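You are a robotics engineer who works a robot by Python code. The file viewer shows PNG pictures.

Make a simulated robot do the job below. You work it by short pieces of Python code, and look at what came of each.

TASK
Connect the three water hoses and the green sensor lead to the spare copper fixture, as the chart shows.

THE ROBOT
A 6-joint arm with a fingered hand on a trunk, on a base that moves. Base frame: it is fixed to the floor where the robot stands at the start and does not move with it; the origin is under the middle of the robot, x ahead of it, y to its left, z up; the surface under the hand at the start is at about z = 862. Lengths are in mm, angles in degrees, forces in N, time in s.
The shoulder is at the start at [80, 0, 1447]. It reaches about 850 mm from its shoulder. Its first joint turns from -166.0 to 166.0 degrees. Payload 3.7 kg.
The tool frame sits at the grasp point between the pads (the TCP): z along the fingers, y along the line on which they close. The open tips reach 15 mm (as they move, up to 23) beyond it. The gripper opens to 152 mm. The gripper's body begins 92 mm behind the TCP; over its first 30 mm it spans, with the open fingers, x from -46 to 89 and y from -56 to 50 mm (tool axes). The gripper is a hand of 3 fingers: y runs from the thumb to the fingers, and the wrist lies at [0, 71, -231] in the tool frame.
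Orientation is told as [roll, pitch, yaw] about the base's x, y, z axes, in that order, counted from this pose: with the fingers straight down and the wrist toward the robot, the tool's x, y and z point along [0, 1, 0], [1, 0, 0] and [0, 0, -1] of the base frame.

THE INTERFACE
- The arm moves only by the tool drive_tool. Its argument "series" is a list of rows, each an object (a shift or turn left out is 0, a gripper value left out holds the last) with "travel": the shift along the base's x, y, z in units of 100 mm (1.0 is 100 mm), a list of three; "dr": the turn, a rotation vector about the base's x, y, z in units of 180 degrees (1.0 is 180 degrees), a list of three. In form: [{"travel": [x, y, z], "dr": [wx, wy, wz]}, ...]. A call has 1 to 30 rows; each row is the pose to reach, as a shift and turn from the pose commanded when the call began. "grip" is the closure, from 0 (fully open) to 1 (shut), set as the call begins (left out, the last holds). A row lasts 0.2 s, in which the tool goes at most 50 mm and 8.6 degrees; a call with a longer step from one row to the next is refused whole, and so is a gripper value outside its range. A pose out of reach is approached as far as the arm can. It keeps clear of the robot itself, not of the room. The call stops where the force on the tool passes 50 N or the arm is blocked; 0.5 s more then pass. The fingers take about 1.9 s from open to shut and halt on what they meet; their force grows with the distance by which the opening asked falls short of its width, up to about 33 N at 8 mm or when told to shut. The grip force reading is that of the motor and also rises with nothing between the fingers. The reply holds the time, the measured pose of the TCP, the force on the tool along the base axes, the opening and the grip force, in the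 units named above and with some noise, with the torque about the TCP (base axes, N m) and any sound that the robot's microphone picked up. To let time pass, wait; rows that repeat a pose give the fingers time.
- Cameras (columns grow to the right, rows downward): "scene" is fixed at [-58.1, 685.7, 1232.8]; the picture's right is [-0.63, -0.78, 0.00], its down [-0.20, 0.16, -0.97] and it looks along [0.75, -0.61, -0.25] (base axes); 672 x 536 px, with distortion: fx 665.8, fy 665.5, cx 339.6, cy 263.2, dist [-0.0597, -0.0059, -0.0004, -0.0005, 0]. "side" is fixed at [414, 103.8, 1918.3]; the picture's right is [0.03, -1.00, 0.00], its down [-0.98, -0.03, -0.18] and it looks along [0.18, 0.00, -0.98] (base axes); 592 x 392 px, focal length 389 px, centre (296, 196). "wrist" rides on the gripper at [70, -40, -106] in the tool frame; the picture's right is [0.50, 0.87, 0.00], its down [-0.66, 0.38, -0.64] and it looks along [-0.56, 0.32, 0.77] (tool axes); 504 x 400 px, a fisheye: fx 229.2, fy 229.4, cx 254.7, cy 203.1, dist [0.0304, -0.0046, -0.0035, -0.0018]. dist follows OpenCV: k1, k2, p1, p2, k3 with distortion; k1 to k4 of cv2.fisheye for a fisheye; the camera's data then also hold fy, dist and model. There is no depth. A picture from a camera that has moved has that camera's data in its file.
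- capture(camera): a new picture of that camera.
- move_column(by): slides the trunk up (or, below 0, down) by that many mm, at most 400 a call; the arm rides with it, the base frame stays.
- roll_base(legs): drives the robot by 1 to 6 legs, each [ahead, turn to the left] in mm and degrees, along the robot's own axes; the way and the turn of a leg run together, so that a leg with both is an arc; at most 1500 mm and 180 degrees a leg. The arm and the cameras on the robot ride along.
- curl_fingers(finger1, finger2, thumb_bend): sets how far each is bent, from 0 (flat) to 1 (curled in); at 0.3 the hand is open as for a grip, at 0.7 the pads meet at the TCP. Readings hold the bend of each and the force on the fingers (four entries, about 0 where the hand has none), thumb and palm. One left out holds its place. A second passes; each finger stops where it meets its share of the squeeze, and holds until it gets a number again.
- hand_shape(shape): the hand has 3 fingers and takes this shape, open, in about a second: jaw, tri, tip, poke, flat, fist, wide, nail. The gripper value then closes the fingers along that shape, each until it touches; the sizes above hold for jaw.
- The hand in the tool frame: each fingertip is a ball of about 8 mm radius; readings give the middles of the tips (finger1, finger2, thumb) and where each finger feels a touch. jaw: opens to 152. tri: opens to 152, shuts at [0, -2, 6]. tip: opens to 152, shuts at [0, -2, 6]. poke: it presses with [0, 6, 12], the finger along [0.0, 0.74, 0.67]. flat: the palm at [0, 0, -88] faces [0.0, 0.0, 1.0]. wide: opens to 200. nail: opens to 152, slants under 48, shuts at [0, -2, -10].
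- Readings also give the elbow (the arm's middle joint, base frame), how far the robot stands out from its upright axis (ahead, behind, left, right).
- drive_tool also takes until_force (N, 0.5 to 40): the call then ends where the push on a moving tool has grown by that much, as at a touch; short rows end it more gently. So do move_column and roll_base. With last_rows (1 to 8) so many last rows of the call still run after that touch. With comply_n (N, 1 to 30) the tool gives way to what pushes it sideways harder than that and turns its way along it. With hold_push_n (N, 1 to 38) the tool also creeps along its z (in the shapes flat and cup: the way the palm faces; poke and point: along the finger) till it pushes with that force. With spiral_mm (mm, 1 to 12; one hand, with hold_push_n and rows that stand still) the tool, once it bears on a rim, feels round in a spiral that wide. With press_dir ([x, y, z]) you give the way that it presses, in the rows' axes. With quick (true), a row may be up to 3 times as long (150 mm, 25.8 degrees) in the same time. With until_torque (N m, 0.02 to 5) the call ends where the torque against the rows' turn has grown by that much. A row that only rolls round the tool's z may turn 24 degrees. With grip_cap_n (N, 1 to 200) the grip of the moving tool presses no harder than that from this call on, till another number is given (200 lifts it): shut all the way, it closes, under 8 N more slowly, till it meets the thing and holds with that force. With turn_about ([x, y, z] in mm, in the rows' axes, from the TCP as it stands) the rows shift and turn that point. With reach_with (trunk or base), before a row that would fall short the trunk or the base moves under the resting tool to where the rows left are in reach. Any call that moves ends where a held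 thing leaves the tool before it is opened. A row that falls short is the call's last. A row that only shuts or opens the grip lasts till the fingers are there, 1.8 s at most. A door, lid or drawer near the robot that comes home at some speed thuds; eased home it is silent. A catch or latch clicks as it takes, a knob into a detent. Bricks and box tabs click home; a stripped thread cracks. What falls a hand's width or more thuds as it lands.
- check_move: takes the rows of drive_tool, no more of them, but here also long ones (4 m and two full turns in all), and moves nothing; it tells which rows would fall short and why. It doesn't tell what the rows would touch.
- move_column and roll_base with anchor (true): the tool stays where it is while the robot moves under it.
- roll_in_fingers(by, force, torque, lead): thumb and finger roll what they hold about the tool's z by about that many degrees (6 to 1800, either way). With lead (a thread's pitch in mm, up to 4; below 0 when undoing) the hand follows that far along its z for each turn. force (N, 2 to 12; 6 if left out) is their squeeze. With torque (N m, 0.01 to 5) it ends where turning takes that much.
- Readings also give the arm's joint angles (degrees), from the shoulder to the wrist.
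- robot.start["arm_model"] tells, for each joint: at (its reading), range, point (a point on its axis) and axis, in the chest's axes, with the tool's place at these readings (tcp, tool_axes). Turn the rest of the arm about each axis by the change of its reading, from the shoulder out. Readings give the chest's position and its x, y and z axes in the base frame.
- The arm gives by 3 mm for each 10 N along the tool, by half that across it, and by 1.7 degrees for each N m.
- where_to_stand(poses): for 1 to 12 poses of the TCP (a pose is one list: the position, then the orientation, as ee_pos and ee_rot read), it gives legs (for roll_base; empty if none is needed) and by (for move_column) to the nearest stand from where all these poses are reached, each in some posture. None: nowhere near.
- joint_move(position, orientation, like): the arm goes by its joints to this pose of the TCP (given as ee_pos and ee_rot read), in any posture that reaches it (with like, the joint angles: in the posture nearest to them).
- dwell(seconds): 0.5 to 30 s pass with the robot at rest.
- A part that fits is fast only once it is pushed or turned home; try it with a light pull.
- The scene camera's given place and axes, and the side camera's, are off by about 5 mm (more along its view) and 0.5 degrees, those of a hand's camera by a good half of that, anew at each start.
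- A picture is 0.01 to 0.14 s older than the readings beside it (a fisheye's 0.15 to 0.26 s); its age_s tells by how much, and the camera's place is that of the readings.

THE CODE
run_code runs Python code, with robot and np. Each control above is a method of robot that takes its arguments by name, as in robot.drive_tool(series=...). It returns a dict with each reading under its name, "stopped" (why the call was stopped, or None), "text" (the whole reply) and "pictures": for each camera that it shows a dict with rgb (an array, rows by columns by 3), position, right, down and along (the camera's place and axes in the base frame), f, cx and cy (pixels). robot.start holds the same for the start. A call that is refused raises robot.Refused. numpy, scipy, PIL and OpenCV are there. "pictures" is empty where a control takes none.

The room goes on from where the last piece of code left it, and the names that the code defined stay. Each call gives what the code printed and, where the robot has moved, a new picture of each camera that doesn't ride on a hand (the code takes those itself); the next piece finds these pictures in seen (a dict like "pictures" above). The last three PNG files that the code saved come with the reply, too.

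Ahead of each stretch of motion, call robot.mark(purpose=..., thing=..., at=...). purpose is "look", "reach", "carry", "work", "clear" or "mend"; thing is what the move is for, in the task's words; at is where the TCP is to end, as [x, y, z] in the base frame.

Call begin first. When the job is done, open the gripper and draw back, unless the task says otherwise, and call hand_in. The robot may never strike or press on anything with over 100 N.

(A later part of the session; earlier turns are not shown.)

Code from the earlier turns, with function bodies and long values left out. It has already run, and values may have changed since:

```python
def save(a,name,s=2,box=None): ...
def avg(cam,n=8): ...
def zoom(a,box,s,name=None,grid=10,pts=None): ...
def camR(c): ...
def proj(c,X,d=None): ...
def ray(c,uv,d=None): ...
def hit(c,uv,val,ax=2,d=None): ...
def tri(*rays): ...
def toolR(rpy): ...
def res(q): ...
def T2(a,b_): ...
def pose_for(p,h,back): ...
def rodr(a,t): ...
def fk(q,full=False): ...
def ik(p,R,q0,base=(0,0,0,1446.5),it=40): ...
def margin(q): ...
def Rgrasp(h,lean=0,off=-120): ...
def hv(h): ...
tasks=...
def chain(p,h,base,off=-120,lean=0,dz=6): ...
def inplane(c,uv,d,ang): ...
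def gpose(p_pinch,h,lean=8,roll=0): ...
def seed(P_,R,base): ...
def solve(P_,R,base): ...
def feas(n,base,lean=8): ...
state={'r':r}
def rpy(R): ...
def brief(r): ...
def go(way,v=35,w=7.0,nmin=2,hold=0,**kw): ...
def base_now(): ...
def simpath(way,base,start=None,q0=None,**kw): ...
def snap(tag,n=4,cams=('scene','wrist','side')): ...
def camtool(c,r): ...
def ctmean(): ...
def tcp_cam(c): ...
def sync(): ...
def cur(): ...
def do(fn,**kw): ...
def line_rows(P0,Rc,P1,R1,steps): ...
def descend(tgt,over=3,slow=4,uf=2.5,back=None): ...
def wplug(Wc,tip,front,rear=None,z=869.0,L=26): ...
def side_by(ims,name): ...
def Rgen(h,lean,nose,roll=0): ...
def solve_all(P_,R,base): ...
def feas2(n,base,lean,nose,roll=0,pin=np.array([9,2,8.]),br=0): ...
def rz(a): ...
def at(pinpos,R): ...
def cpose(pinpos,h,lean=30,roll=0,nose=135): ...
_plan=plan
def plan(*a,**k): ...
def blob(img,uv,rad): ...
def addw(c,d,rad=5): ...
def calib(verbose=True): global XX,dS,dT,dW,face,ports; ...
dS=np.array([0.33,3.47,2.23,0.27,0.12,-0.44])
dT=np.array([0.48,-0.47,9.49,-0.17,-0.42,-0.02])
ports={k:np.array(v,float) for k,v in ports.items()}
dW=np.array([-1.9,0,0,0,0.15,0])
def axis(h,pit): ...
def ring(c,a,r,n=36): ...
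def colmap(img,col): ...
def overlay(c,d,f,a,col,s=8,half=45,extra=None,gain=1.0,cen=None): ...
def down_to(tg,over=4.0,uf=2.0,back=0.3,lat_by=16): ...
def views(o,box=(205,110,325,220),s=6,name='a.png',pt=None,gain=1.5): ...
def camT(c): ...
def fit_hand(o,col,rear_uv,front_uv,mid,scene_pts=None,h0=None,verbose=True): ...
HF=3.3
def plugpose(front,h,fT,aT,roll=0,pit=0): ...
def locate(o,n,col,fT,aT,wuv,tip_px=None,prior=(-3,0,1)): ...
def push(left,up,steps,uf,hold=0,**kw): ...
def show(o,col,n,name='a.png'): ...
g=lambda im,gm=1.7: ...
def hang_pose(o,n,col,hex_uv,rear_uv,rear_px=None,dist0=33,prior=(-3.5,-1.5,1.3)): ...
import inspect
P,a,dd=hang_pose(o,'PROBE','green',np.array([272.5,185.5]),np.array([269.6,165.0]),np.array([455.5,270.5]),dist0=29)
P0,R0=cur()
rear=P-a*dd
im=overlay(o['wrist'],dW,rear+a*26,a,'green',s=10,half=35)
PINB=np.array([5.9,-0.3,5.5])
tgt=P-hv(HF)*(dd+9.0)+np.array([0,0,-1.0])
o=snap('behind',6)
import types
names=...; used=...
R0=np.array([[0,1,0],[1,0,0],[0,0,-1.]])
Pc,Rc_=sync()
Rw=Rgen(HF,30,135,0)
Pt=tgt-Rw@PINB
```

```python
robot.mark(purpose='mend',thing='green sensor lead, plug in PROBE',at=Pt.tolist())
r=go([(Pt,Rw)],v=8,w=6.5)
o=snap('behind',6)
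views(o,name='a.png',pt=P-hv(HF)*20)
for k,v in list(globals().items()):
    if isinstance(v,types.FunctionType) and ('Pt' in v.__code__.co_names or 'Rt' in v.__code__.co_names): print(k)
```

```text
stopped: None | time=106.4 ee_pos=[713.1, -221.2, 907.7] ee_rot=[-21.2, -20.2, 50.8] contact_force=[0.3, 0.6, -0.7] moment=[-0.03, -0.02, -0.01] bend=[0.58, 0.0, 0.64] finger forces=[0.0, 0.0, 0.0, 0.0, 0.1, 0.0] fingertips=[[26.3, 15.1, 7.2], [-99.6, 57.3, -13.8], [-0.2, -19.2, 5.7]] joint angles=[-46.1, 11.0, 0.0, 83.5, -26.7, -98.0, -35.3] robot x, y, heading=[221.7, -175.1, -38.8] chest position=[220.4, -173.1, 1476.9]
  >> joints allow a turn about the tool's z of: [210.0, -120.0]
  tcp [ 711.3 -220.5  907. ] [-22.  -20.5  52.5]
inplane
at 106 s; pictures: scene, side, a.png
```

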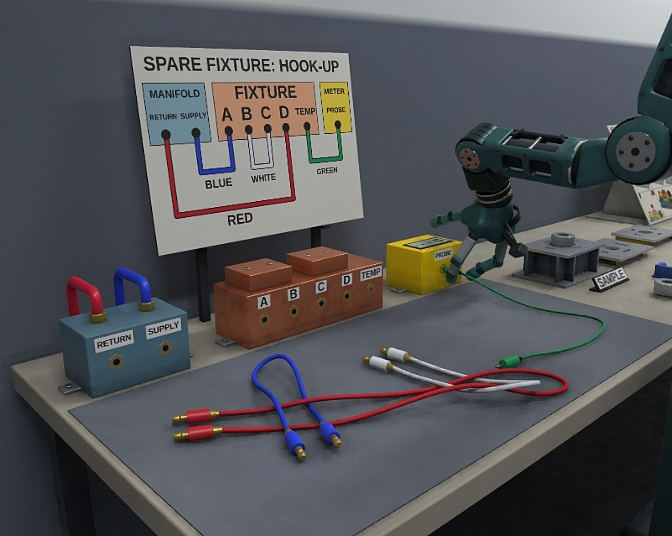

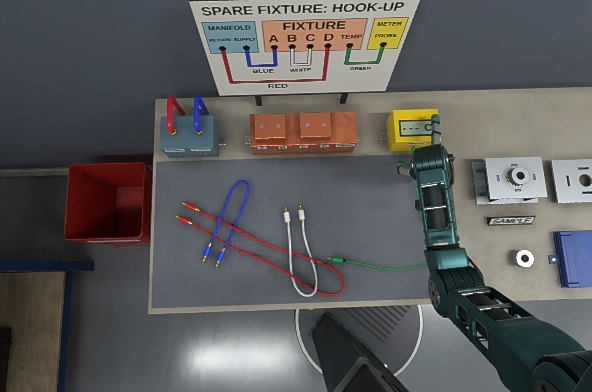

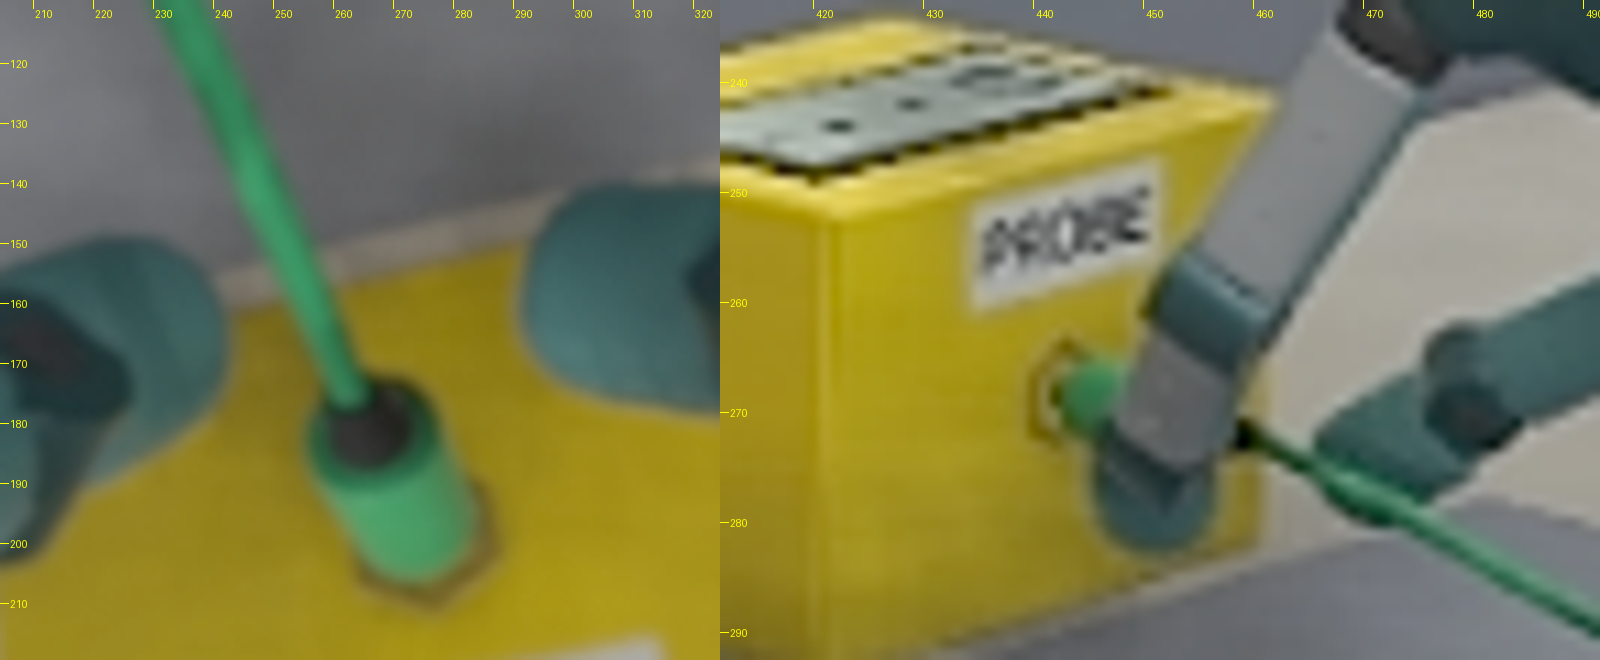

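```python
def rel(pw,pin):
    P_,R_=cur(); e=pw-(P_+R_@pin); return np.array([e@hv(HF),e@hv(HF+90),e[2]])
Pp,ap,dd=hang_pose(o,'PROBE','green',np.array([275.2,198.3]),np.array([266.5,181.6]),np.array([455.5,271.3]),dist0=30)
rear=Pp-ap*dd
print('rear rel PINB',rel(rear,PINB),' tail-7',rel(rear-ap*7,PINB))
P_,R_=cur()
tp=[P_+R_@np.array(t) for t in state['r']['fingertips']]
ex=[(tp[0],7,'red'),(tp[2],7,'red'),(P_+R_@PINB,1,'white'),(rear-ap*10,3.5,'cyan')]
side_by([overlay(o['wrist'],dW,rear+ap*26,ap,'green',s=7,half=60,extra=ex,gain=1.4,cen=(268,178)),overlay(o['scene'],dS,rear+ap*26+(ports['PROBE']-Pp),ap,'green',s=12,half=30,gain=1.4,extra=[(e[0]+ports['PROBE']-Pp,e[1],e[2]) for e in ex])],'a.png')
for t in tp: print(rel(t,PINB))
```

```text
port [ 748.9 -214.8  899.3] head 3.9 pitch 0.1 rear face 29.9 from the box [ 0.   0.3 -0.1 -0.2 -0.   0.2 -0.4 -0.  -0.2 -0.6]
rear rel PINB [ 9.1 -0.8 -0.7]  tail-7 [ 2.1 -0.8 -0.8]
[-2.3 25.3 -3.3]
[ 90.7 -33.5  74. ]
[ -7.7 -17.7  -4.6]
at 106 s; pictures: a.png
```

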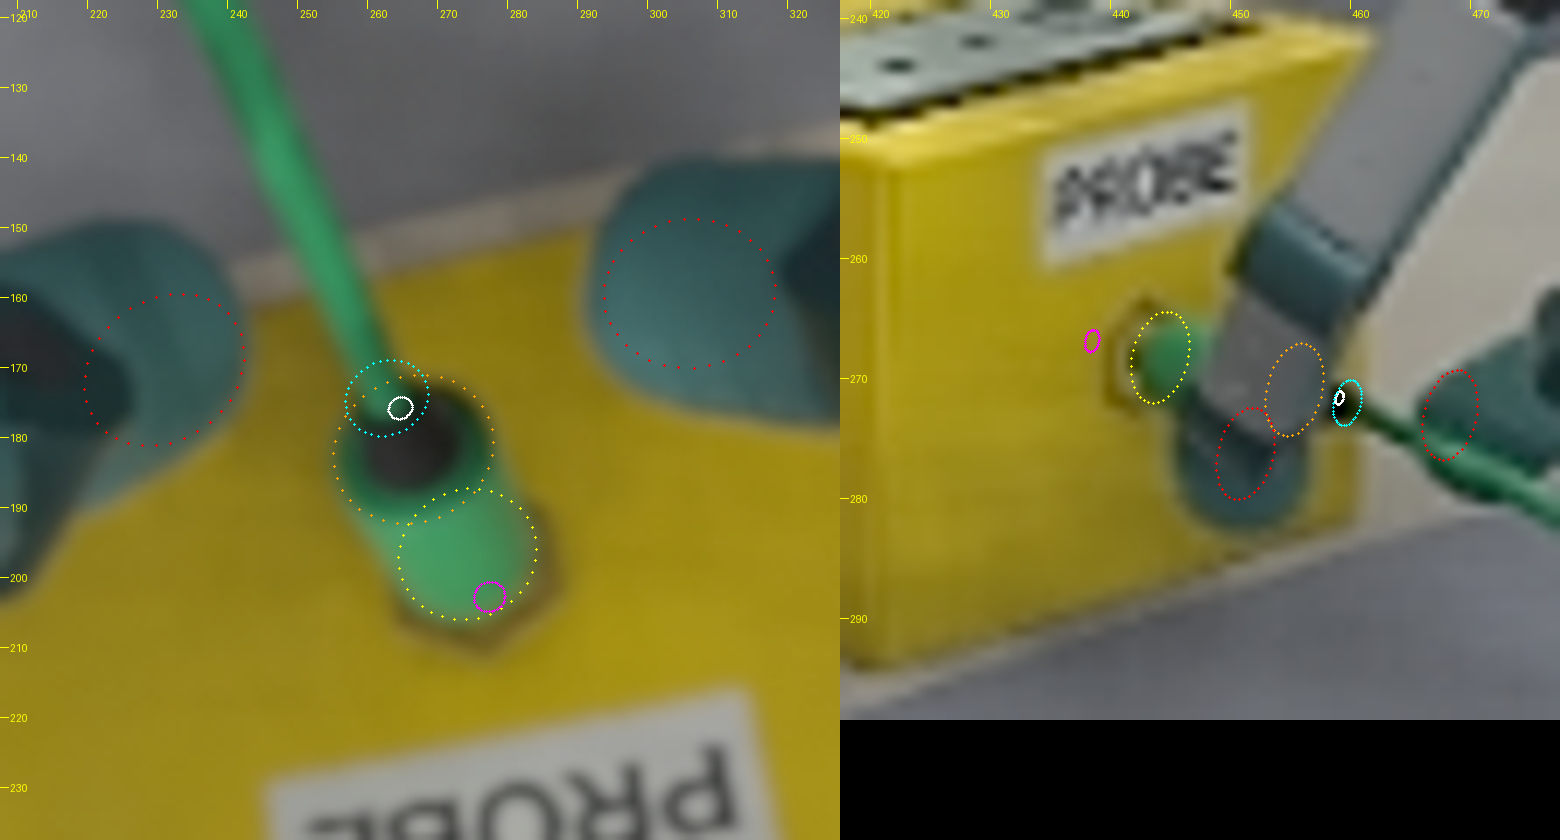

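```python
robot.mark(purpose='work',thing='green sensor lead, plug in PROBE',at=(cur()[0]+hv(HF)*8).tolist())
r=do('curl_fingers',finger1=0.675,thumb_bend=0.70)
print(r['touch'])
o=snap('tail',6)
views(o,name='a.png',pt=Pp-hv(HF)*20)
```

```text
stopped: None | time=107.7 ee_pos=[713.0, -221.0, 907.6] ee_rot=[-21.3, -20.1, 51.0] contact_force=[-0.7, -0.9, 0.3] mean force=[-0.11, 0.2, 0.07] moment=[-0.02, 0.0, 0.0] bend=[0.67, 0.0, 0.69] finger forces=[3.3, 0.1, 0.1, 0.0, 2.6, 0.0] fingertips=[[11.8, 7.3, 7.2], [-99.6, 57.3, -13.8], [0.4, -9.0, 5.7]] joint angles=[-46.1, 11.0, 0.0, 83.4, -26.7, -97.9, -35.4] robot x, y, heading=[221.7, -175.1, -38.8] chest position=[220.0, -173.2, 1476.9]
  >> touch: [[6.5, 3.7, 7.3], -, [4.0, -2.6, 5.6]]
  tcp [ 710.2 -220.7  906.7] [-22.1 -20.4  52.7]
[[6.5, 3.7, 7.3], None, [4.0, -2.6, 5.6]]
at 108 s; pictures: scene, side, a.png
```

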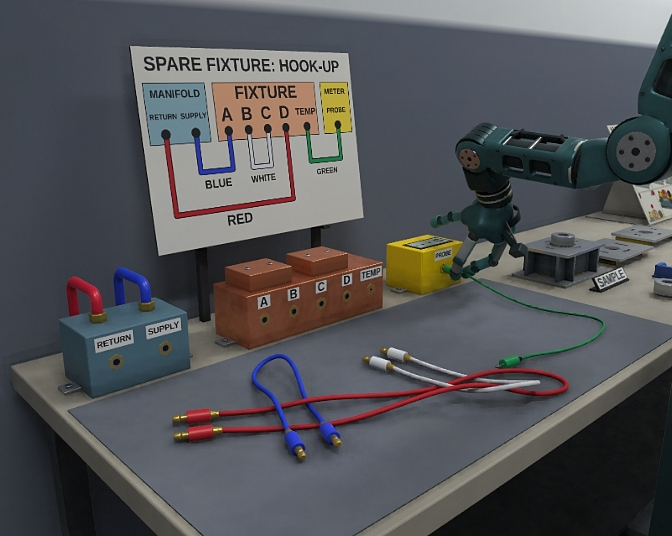

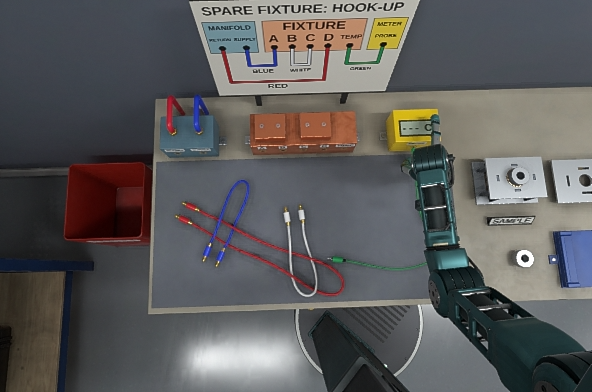

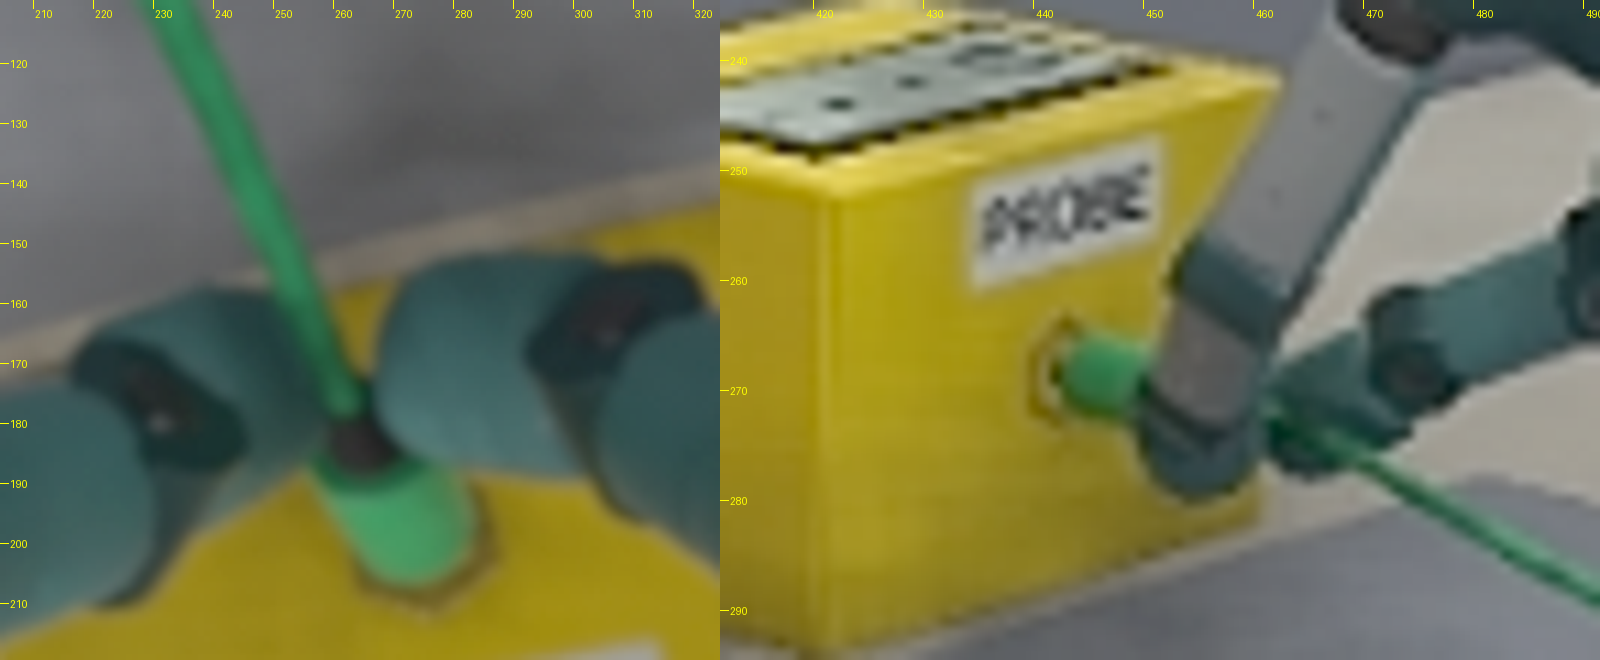

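```python
Pb=cur()[0].copy()
r=push(0,0,list(np.arange(1,14.1,0.8)),12)
print(r['touch'],'moved',(cur()[0]-Pb)@hv(HF))
o=snap('pushed',6)
views(o,name='a.png',pt=Pp-hv(HF)*20)
```

```text
stopped: None | time=111.5 ee_pos=[720.6, -219.9, 905.6] ee_rot=[-20.7, -19.8, 50.7] contact_force=[-7.6, 0.4, -0.3] moment=[-0.01, 0.02, 0.01] bend=[0.66, 0.0, 0.7] finger forces=[6.2, 0.1, 0.1, 0.0, 8.1, 0.0] fingertips=[[13.7, 8.8, 5.7], [-99.6, 57.3, -13.8], [0.0, -10.8, 7.2]] joint angles=[-46.0, 13.0, 0.0, 80.4, -26.7, -97.4, -35.3] robot x, y, heading=[221.7, -175.1, -38.8] chest position=[218.2, -172.5, 1476.6]
  >> touch: [[8.7, 5.0, 6.9], -, [-0.1, -4.6, 7.8]]
  >> joints allow a turn about the tool's z of: [210.0, -120.0]
  tcp [ 719.2 -219.7  906.3] [-21.6 -20.2  52.5]
[[8.7, 5.0, 6.9], None, [-0.1, -4.6, 7.8]] moved 9.084894785980397
at 111 s; pictures: scene, side, a.png
```

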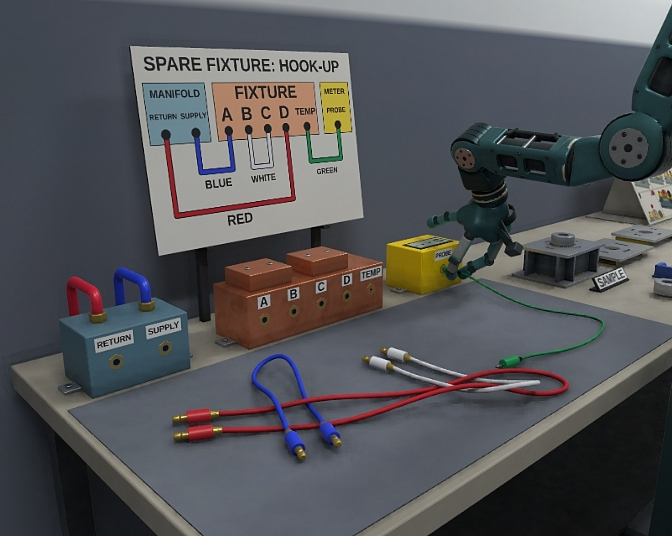

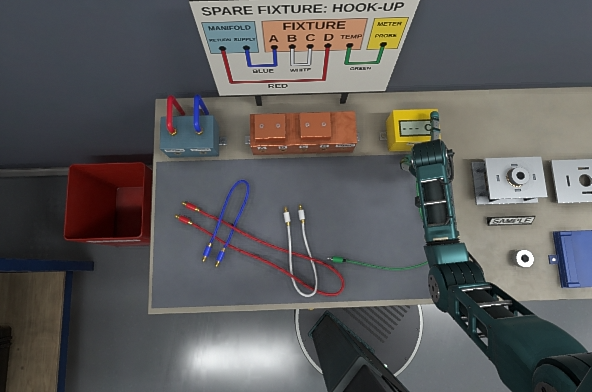

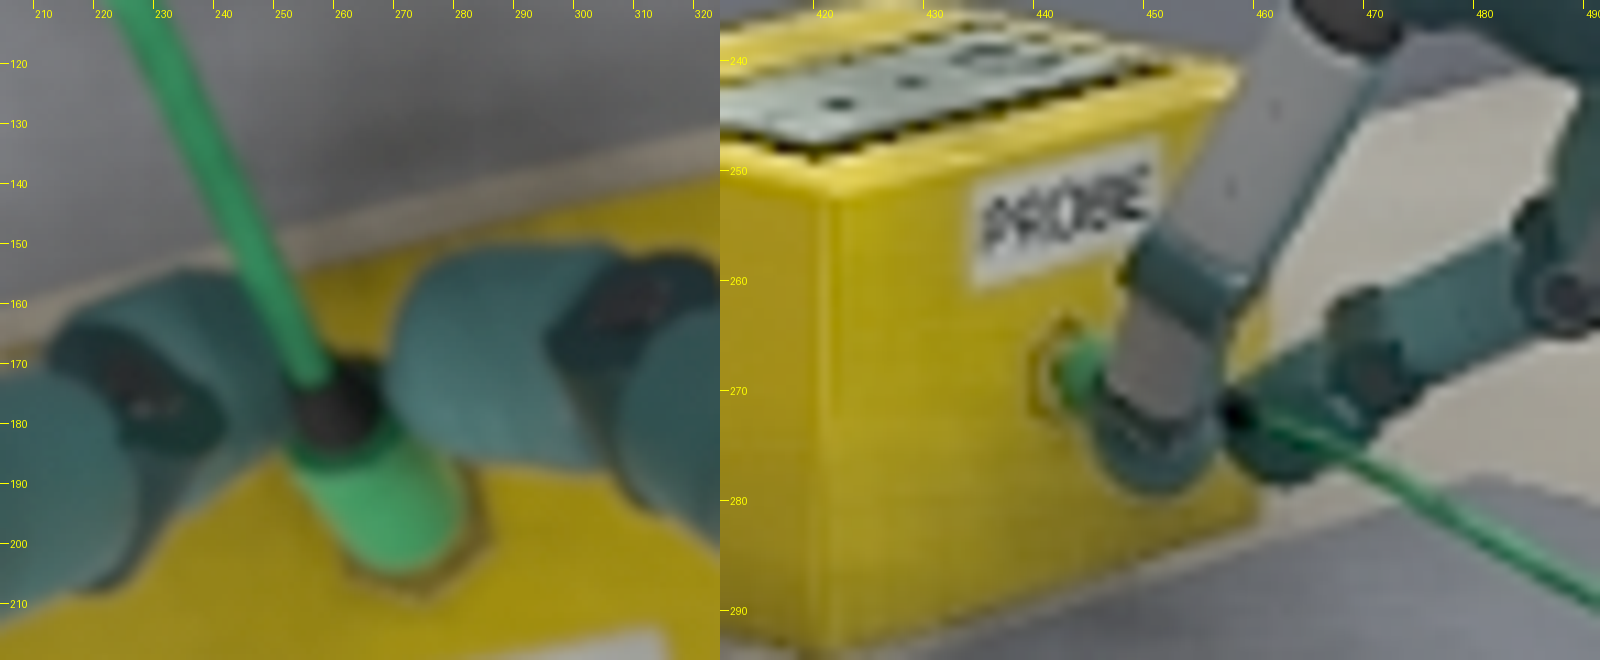

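```python
r=push(0,0,list(np.arange(0.7,7.1,0.7)),8)
print(r['touch'],'moved',(cur()[0]-Pb)@hv(HF))
o=snap('pushed2',6)
views(o,name='a.png',pt=Pp-hv(HF)*20)
```

```text
stopped: None | time=114.0 ee_pos=[730.5, -220.8, 904.9] ee_rot=[-21.1, -20.2, 50.8] contact_force=[-2.3, -2.0, -1.1] moment=[-0.03, -0.01, 0.0] bend=[0.65, 0.0, 0.7] finger forces=[8.8, 0.1, 0.0, 0.0, 11.3, 0.1] fingertips=[[14.4, 6.9, 9.0], [-99.6, 57.3, -13.8], [-0.4, -9.9, 7.3]] joint angles=[-46.0, 14.5, 0.0, 77.9, -26.6, -96.2, -34.6] robot x, y, heading=[221.7, -175.1, -38.8] chest position=[220.6, -173.7, 1476.8]
  >> touch: [[9.3, 6.0, 6.1], -, [2.8, -5.6, 4.8]]
  >> joints allow a turn about the tool's z of: [210.0, -120.0]
  tcp [ 729.1 -218.6  905. ] [-21.9 -20.3  52.6]
[[9.3, 6.0, 6.1], None, [2.8, -5.6, 4.8]] moved 18.96126293680544
at 114 s; pictures: scene, side, a.png
```

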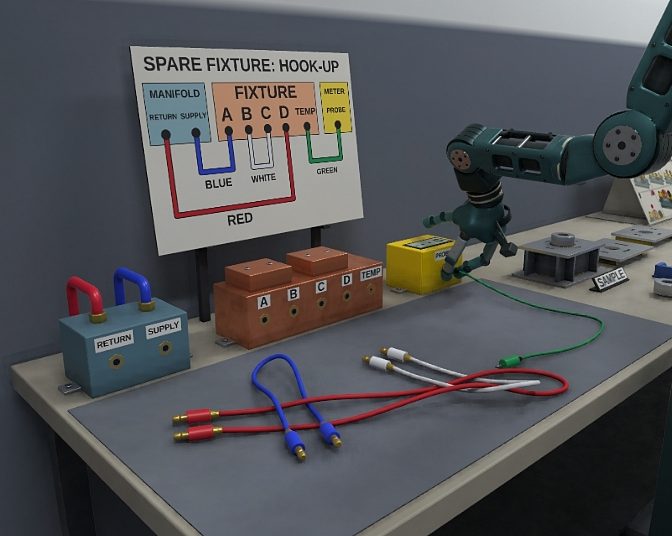

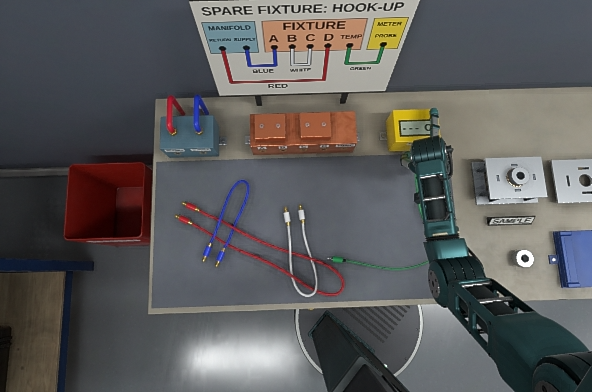

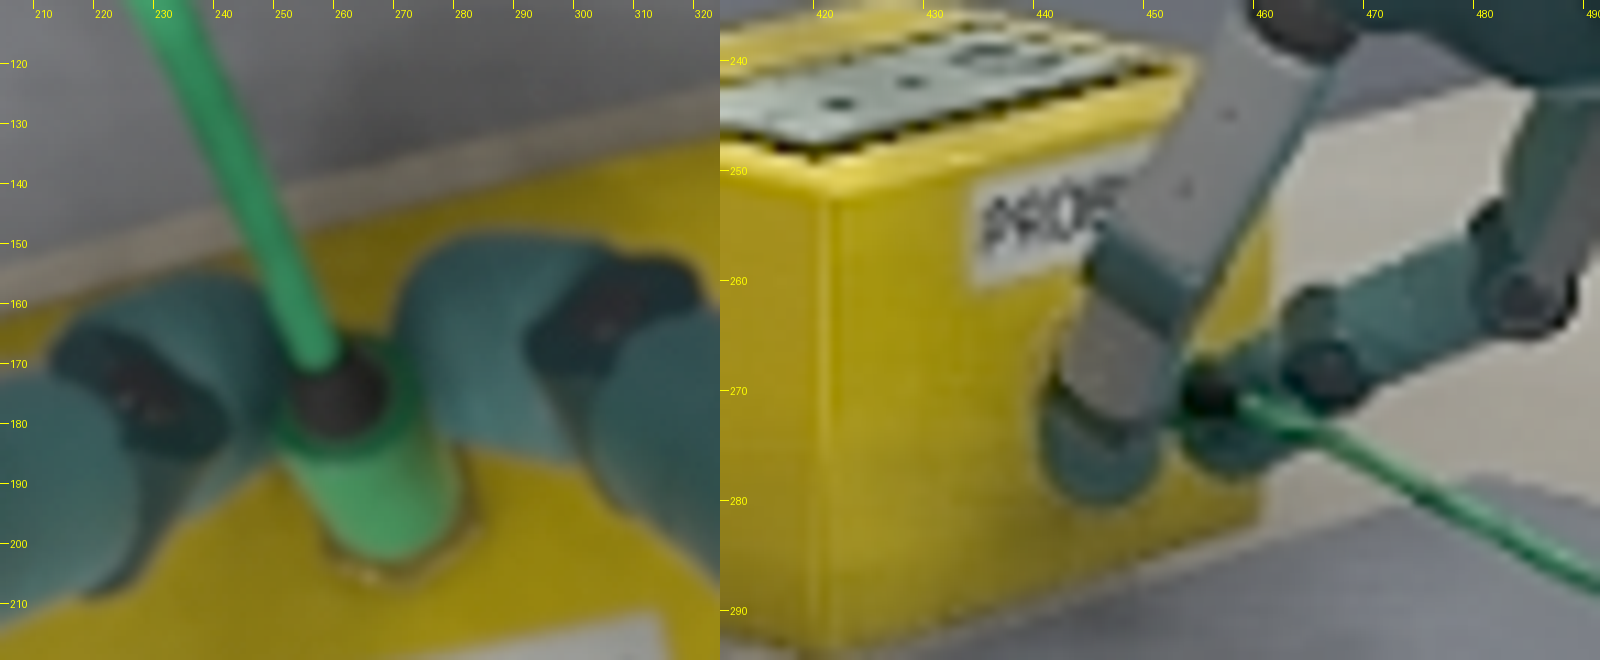

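```python
r=push(0,0,list(np.arange(0.7,5.0,0.7)),5)
print(r['touch'],'moved',(cur()[0]-Pb)@hv(HF))
o=snap('pushed3',6)
views(o,name='a.png',pt=Pp-hv(HF)*20)
```

```text
stopped: None | time=115.7 ee_pos=[731.5, -219.7, 903.4] ee_rot=[-20.8, -19.9, 50.8] contact_force=[-7.2, -0.7, 0.3] moment=[0.0, 0.02, 0.08] bend=[0.65, 0.0, 0.7] finger forces=[8.6, 0.0, 0.0, 0.0, 10.3, 0.0] fingertips=[[14.3, 8.0, 7.9], [-99.6, 57.3, -13.8], [-0.1, -9.0, 6.6]] joint angles=[-45.9, 15.0, 0.0, 77.0, -26.6, -96.1, -34.7] robot x, y, heading=[221.7, -175.1, -38.8] chest position=[220.6, -173.5, 1476.8]
  >> touch: [[10.0, 6.4, 5.1], -, [3.0, -5.3, 4.3]]
  >> joints allow a turn about the tool's z of: [210.0, -120.0]
  tcp [ 731.  -219.3  903.8] [-21.6 -20.2  52.6]
[[10.0, 6.4, 5.1], None, [3.0, -5.3, 4.3]] moved 20.88503198227471
at 116 s; pictures: scene, side, a.png
```

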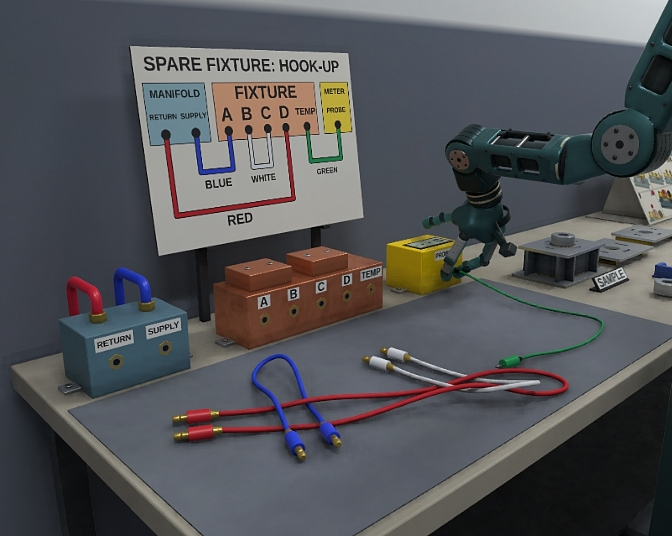

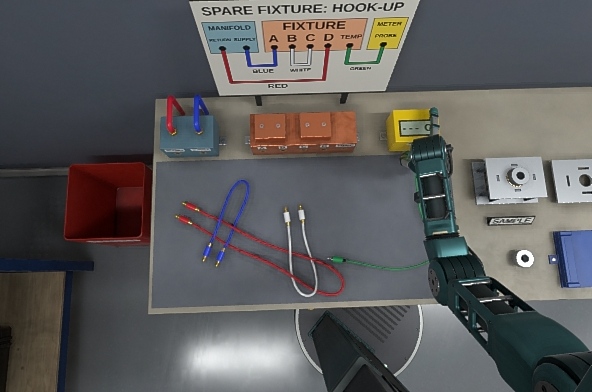

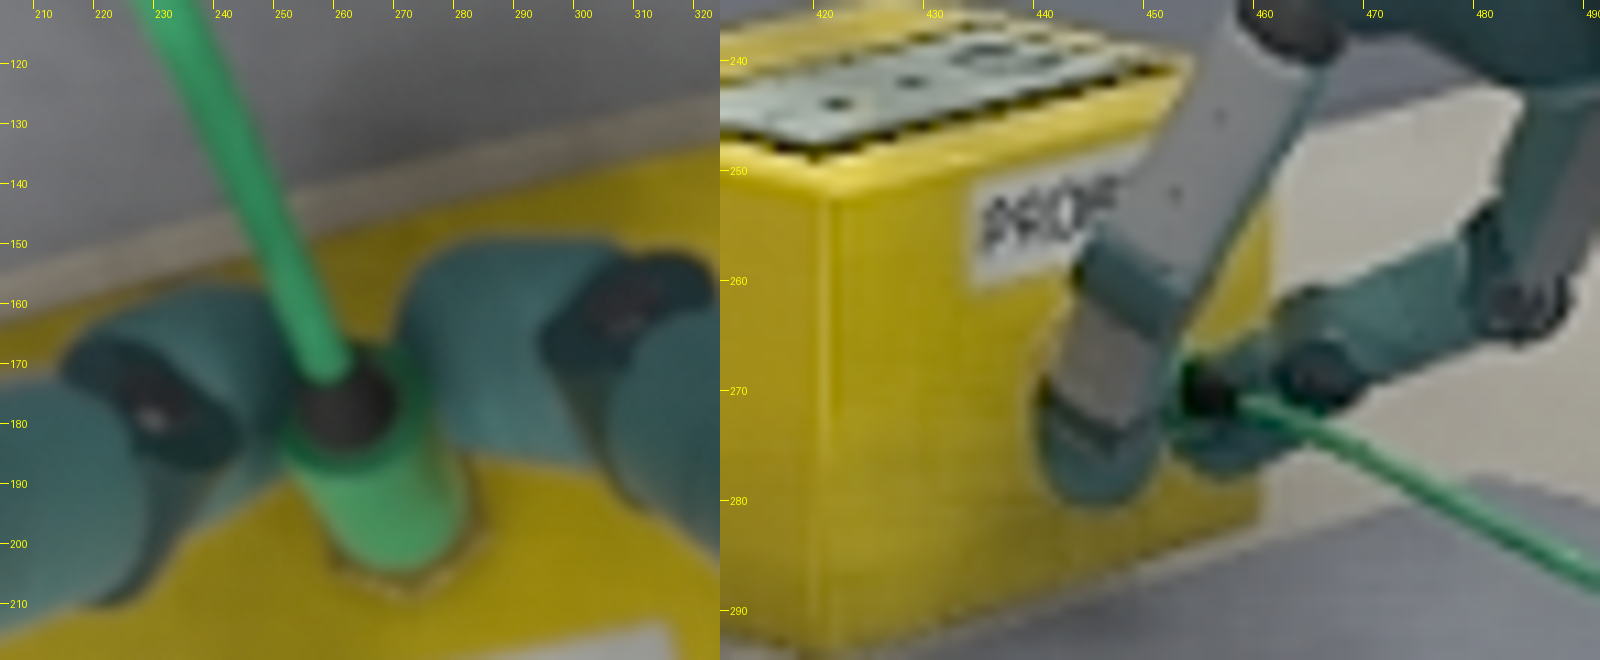

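```python
Pb=cur()[0].copy()
r=push(0,0,[-3,-6,-8,-9.5],None,hold=2)
print(r['touch'],'moved',(cur()[0]-Pb)@hv(HF))
o=snap('pull',6)
views(o,name='a.png',pt=Pp-hv(HF)*20)
```

```text
stopped: None | time=117.1 ee_pos=[730.4, -219.5, 905.0] ee_rot=[-21.3, -20.4, 51.0] contact_force=[2.4, 0.7, -0.8] mean force=[2.76, 0.84, 0.17] moment=[-0.03, -0.05, 0.01] bend=[0.65, 0.0, 0.7] finger forces=[8.2, 0.0, 0.0, 0.0, 7.5, 0.1] fingertips=[[14.8, 9.3, 6.3], [-99.6, 57.3, -13.8], [-0.3, -9.8, 6.7]] joint angles=[-46.0, 13.8, 0.0, 79.0, -26.7, -96.1, -34.6] robot x, y, heading=[221.7, -175.1, -38.8] chest position=[222.3, -172.8, 1477.0]
  >> touch: [[10.7, 5.3, 5.2], -, [3.3, -5.9, 5.3]]
  >> joints allow a turn about the tool's z of: [210.0, -120.0]
  tcp [ 728.9 -220.7  904.2] [-22.2 -20.6  52.7]
[[10.7, 5.3, 5.2], None, [3.3, -5.9, 5.3]] moved -2.1613836231429744
at 117 s; pictures: scene, side, a.png
```

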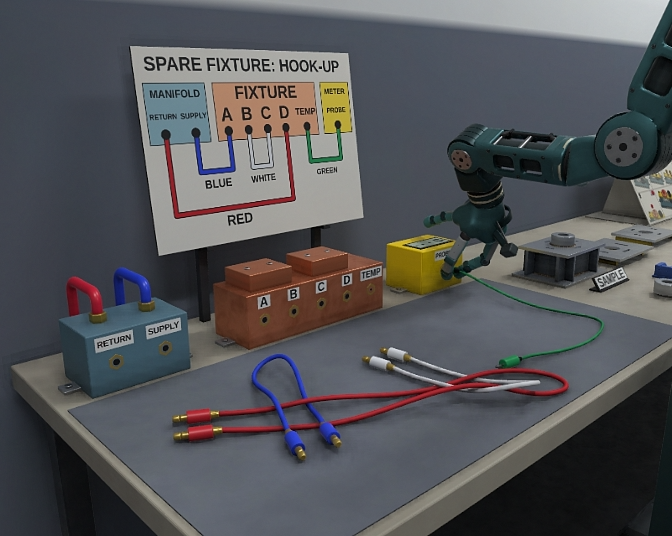

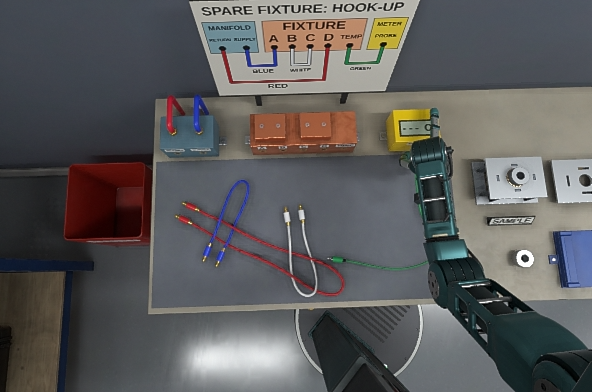

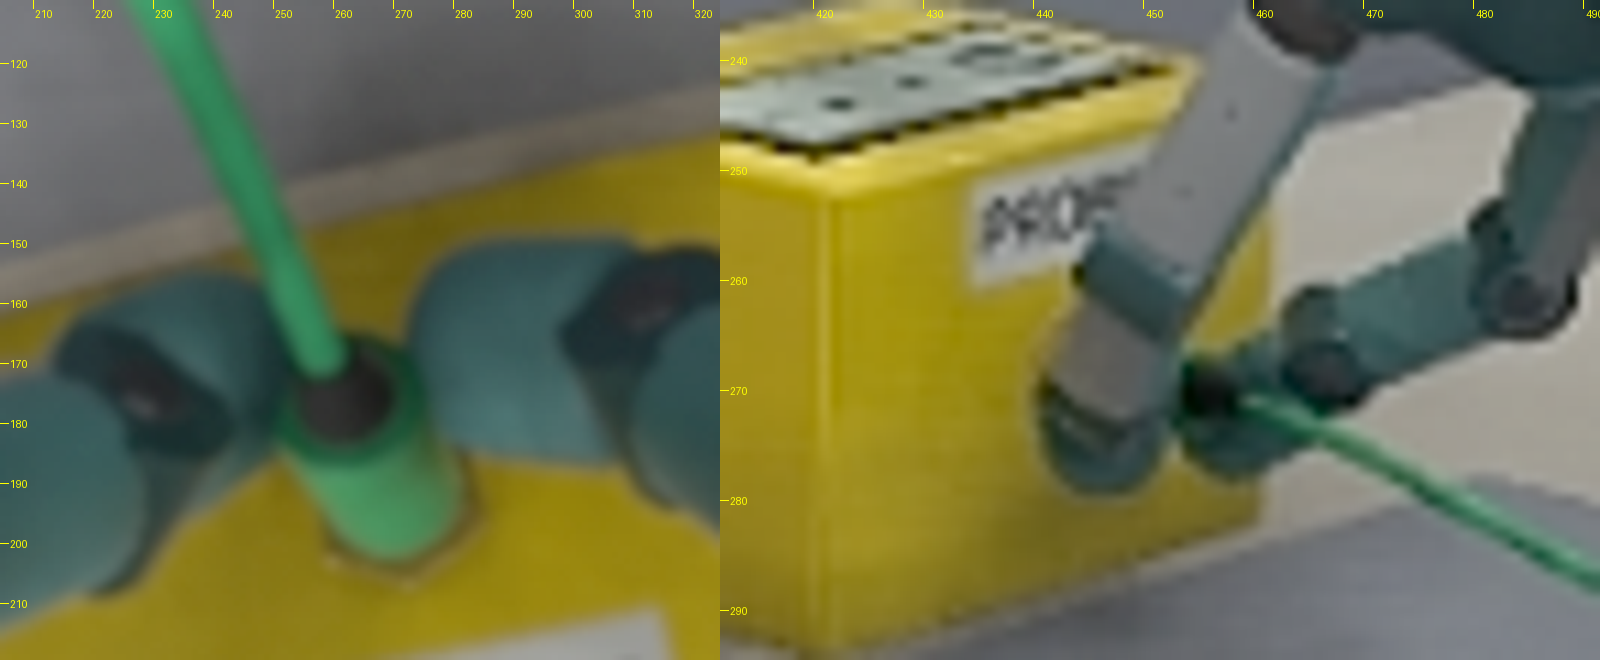

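```python
def both(o,f,h,col,name='a.png',pit=0):
    a=axis(h,pit)
    side_by([overlay(o['scene'],dS,np.array(f,float),a,col,s=12,half=33,gain=1.3),overlay(o['side'],dT,np.array(f,float),a,col,s=16,half=24,gain=1.3)],name)
both(o,[444,1.7,869.3],85.5,'green')
print(tasks)
```

```text
{'G1': (array([485.4,  -0.9, 868.4]), 84), 'G2': (array([446. ,   1.7, 868.1]), 84), 'W1': (array([566.6, 126.9, 869.3]), 10), 'W2': (array([573.9,  87.8, 868.5]), 10), 'R1': (array([579.6, 396. , 870.3]), 67), 'R2': (array([543.8, 411.9, 869. ]), 67), 'B1': (array([445. , 337.1, 868.4]), 162), 'B2': (array([432.3, 300.5, 874. ]), 161), 'RET': (array([716.1, 422. , 898.9]), 3.3), 'SUP': (array([720. , 354. , 898.8]), 3.3), 'A': (array([729.2, 194. , 898.5]), 3.3), 'B': (array([732.3, 139.1, 898.6]), 3.3), 'C': (array([735.4,  84.4, 898.8]), 3.3), 'D': (array([738.6,  29.7, 898.8]), 3.3), 'TEMP': (array([741.7, -25.1, 898.4]), 3.3), 'PROBE': (array([ 752.5, -214. ,  898.3]), 3.3)}
at 117 s; pictures: a.png
```

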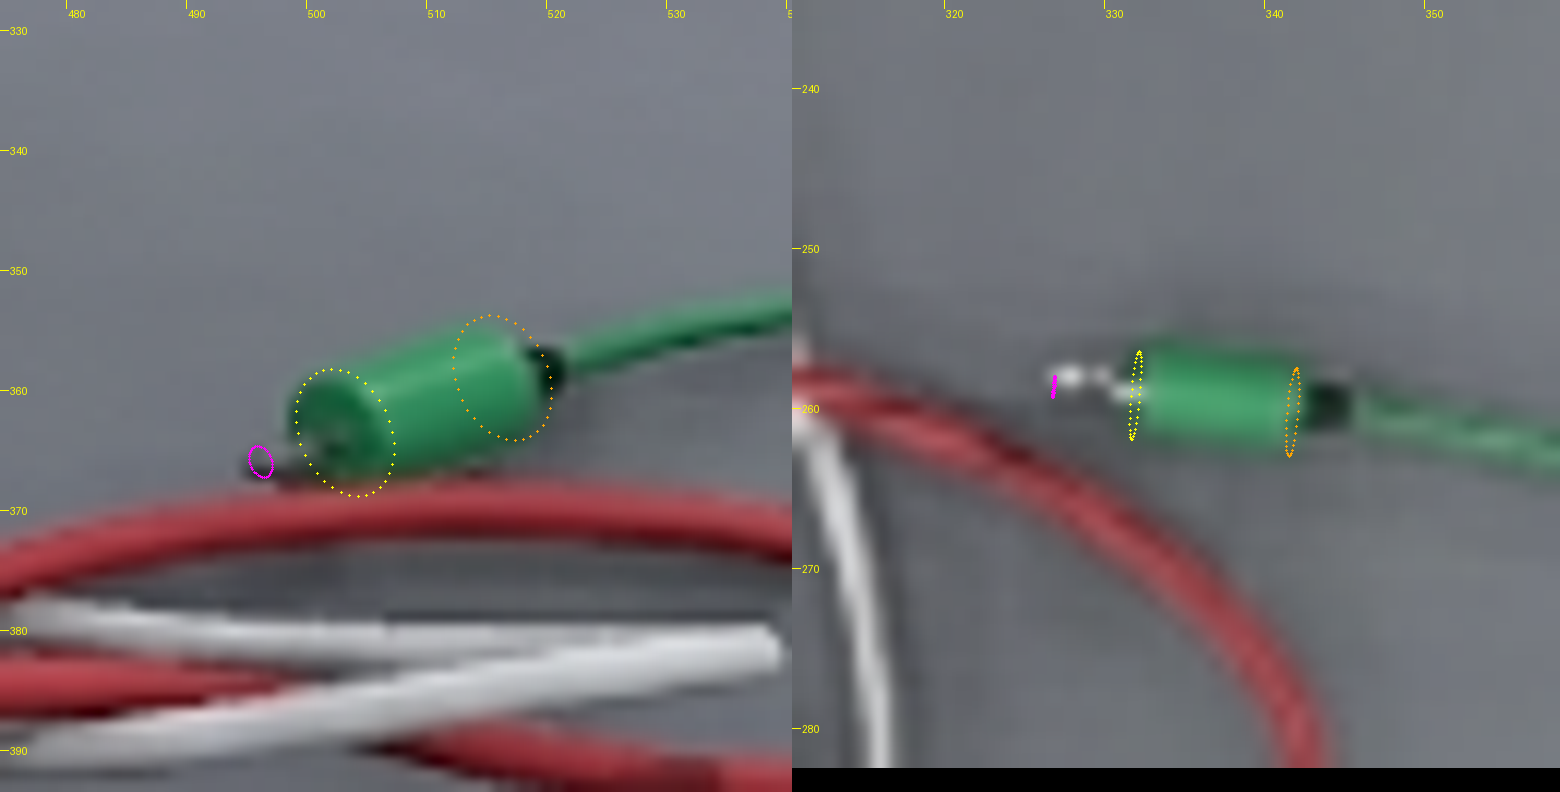

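```python
def pickpose(front,h,back=15,roll=-1,lean=30): return cpose(np.array(front,float)-back*hv(h),h,lean,roll)
def up(p,dz,dxy=(0,0)): return (p[0]+np.array([dxy[0],dxy[1],dz]),p[1])
G2=pickpose([446,1.7,868.1],84)
Pc,Rc_=cur()
w1=(Pc+hv(HF)*-8+hv(HF+90)*-5+[0,0,8],Rc_)
w2=(Pc+hv(HF)*-45+hv(HF+90)*-3+[0,0,55],Rgen(HF+5,24,135))
w3=(np.array([540,-90,960.]),Rgen(55,22,135))
way=[w1,w2,w3,up(G2,24)]
print(G2[0],rpy(G2[1]));print(simpath(way,base_now(),v=30))
```

```text
[453.  -12.7 878.9] [-22.9 -19.9 133.3]
([16, 10, 4, 5, 7, 8, 8, 8, 9, 9, 13, 19, 24, 30, 33], array([-91.8, -20.1, 113.8, -24.6, -80.1, -66.9]))
at 117 s; pictures: none, as the robot has not moved
```

```python
w2=(Pc+hv(HF)*-45+hv(HF+90)*-3+[0,0,50],Rgen(HF+3,33,135))
w3=(np.array([540,-90,945.]),Rgen(52,33,135))
way=[w1,w2,w3,up(G2,24)]
ms,_=simpath(way,base_now(),v=30);print(ms)
assert min(ms)>5
robot.mark(purpose='clear',thing='green sensor lead, plug in PROBE',at=w2[0].tolist())
r=do('curl_fingers',finger1=0.59,thumb_bend=0.69)
robot.mark(purpose='reach',thing='green sensor lead, second plug',at=G2[0].tolist())
r=go(way,v=30)
o=snap('G2hover',6)
P_,R_=cur()
side_by([overlay(o['wrist'],dW,np.array([446,1.7,868.1]),axis(84,0),'green',s=8,half=50,gain=1.4),zoom(g(o['scene']['rgb'],1.4),(425,245,485,295),13)],'a.png')
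```

```text
[17, 14, 13, 15, 17, 19, 21, 22, 23, 25, 26, 27, 29, 31, 33]
stopped: None | time=118.4 ee_pos=[728.4, -221.5, 905.2] ee_rot=[-21.4, -20.3, 50.8] contact_force=[-0.6, -1.9, -1.8] mean force=[0.8, -0.35, -0.43] moment=[0.02, -0.01, -0.01] bend=[0.59, 0.0, 0.69] finger forces=[0.1, 0.0, 0.0, 0.0, 2.3, 0.1] fingertips=[[26.0, 14.5, 5.8], [-99.6, 57.3, -13.8], [-0.7, -9.8, 5.8]] joint angles=[-45.9, 13.6, 0.0, 79.5, -26.7, -96.5, -34.8] robot x, y, heading=[221.7, -175.1, -38.8] chest position=[220.1, -173.1, 1476.3]
  >> touch: [-, -, [4.1, -5.0, 3.0]]
  tcp [ 726.6 -220.8  904.8] [-22.  -20.5  52.5]
stopped: None | time=121.9 ee_pos=[456.6, -13.7, 903.1] ee_rot=[-22.1, -19.4, 131.6] contact_force=[0.0, 0.3, 0.8] moment=[0.02, 0.0, 0.02] bend=[0.59, 0.0, 0.69] finger forces=[0.0, 0.0, 0.0, 0.0, 0.0, 0.0] fingertips=[[26.0, 14.5, 5.8], [-99.6, 57.3, -13.8], [-0.7, -9.8, 5.8]] joint angles=[-92.0, -19.0, 0.0, 113.6, -25.2, -82.2, -66.1] robot x, y, heading=[221.7, -175.1, -38.8] chest position=[220.3, -172.6, 1476.3]
  >> joints allow a turn about the tool's z of: [70.0, -60.0]
  tcp [454.6 -15.1 903.7] [-23.  -19.6 133.2]
at 122 s; pictures: scene, side, a.png
```

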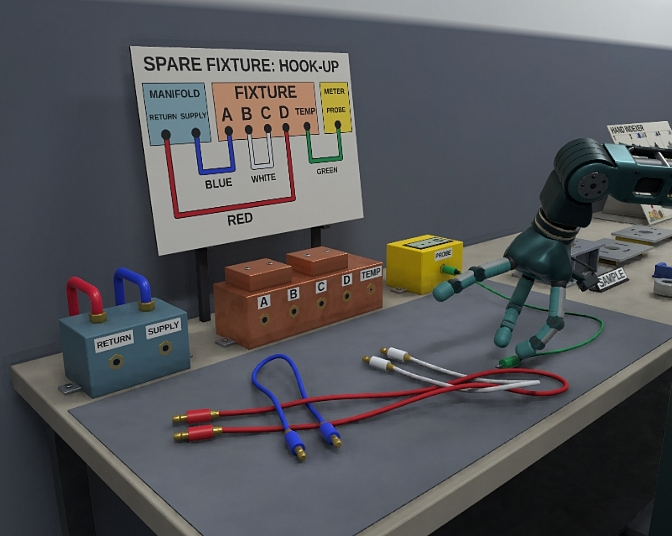

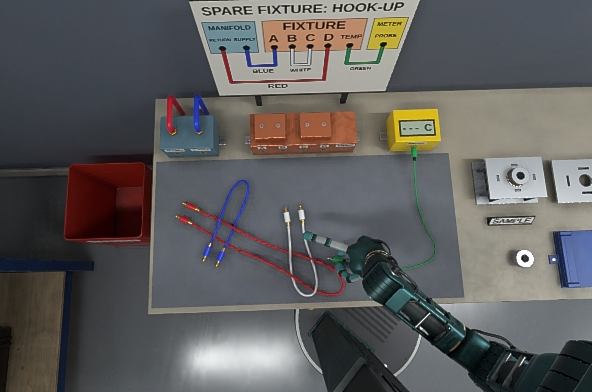

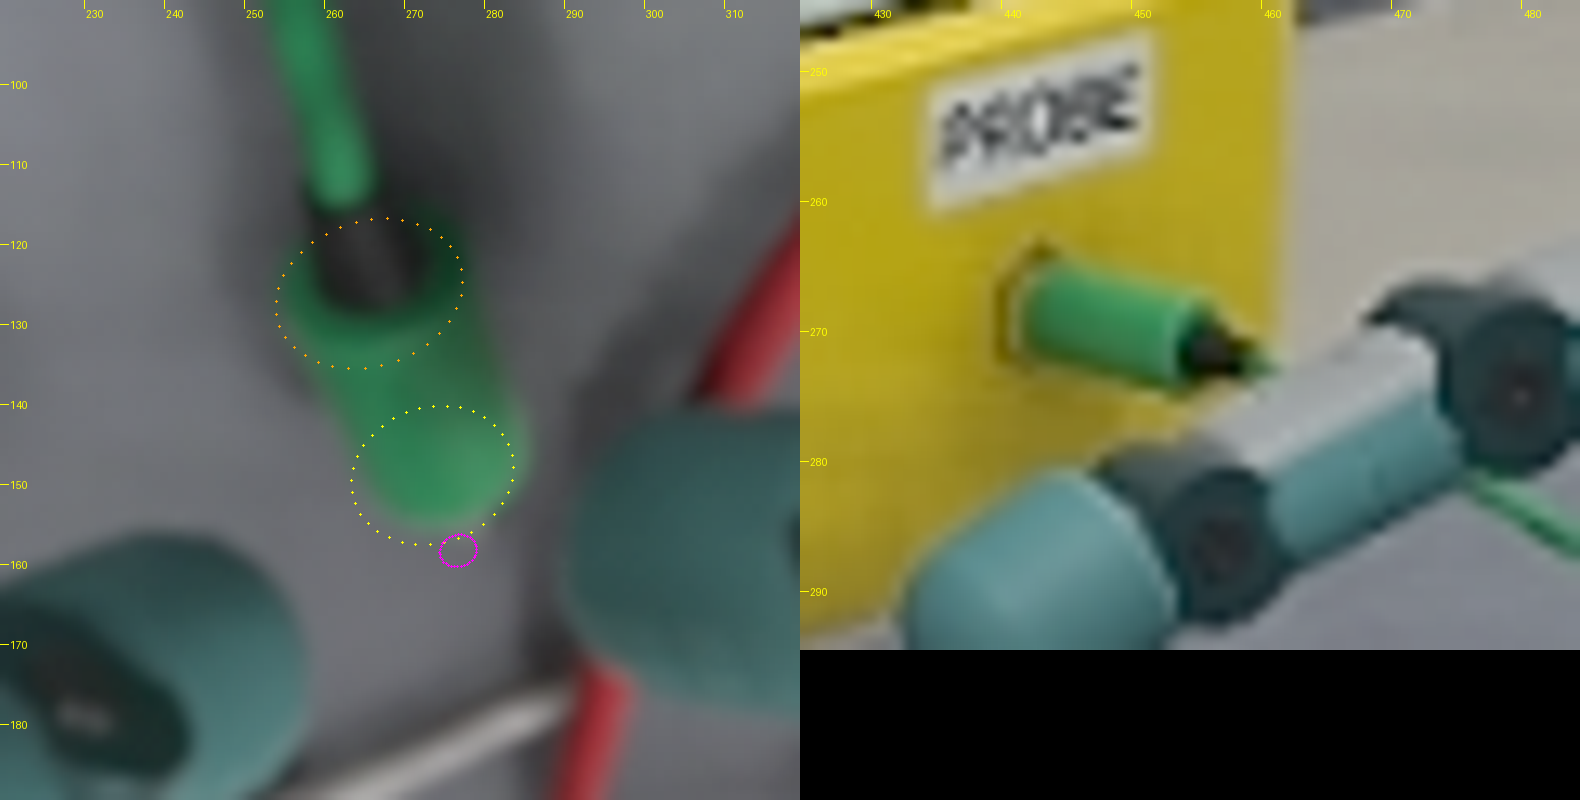

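```python
def tablefit(o,col,rear_uv,front_uv,z,name='a.png',dz=0):
    c=o['wrist']; b=hit(c,rear_uv,z+dz,d=dW); f=hit(c,front_uv,z,d=dW); v=f-b; L=np.linalg.norm(v); a=v/L
    h=np.degrees(np.arctan2(a[1],a[0])); m=(f+b)/2; f=m+a*13
    print('front',f,'heading %.1f'%h,'length %.1f'%L)
    side_by([overlay(c,dW,f,a,col,s=10,half=40,gain=1.4)],name); return f,h
fG,hG=tablefit(o,'green',(265.9,121.8),(274.8,146.0),868.1)
print(pickpose(fG,hG)[0]-cur()[0])
```

```text
front [444.2  -1.4 868.1] heading 85.0 length 26.7
[ -3.1  -0.7 -24.9]
at 122 s; pictures: a.png
```

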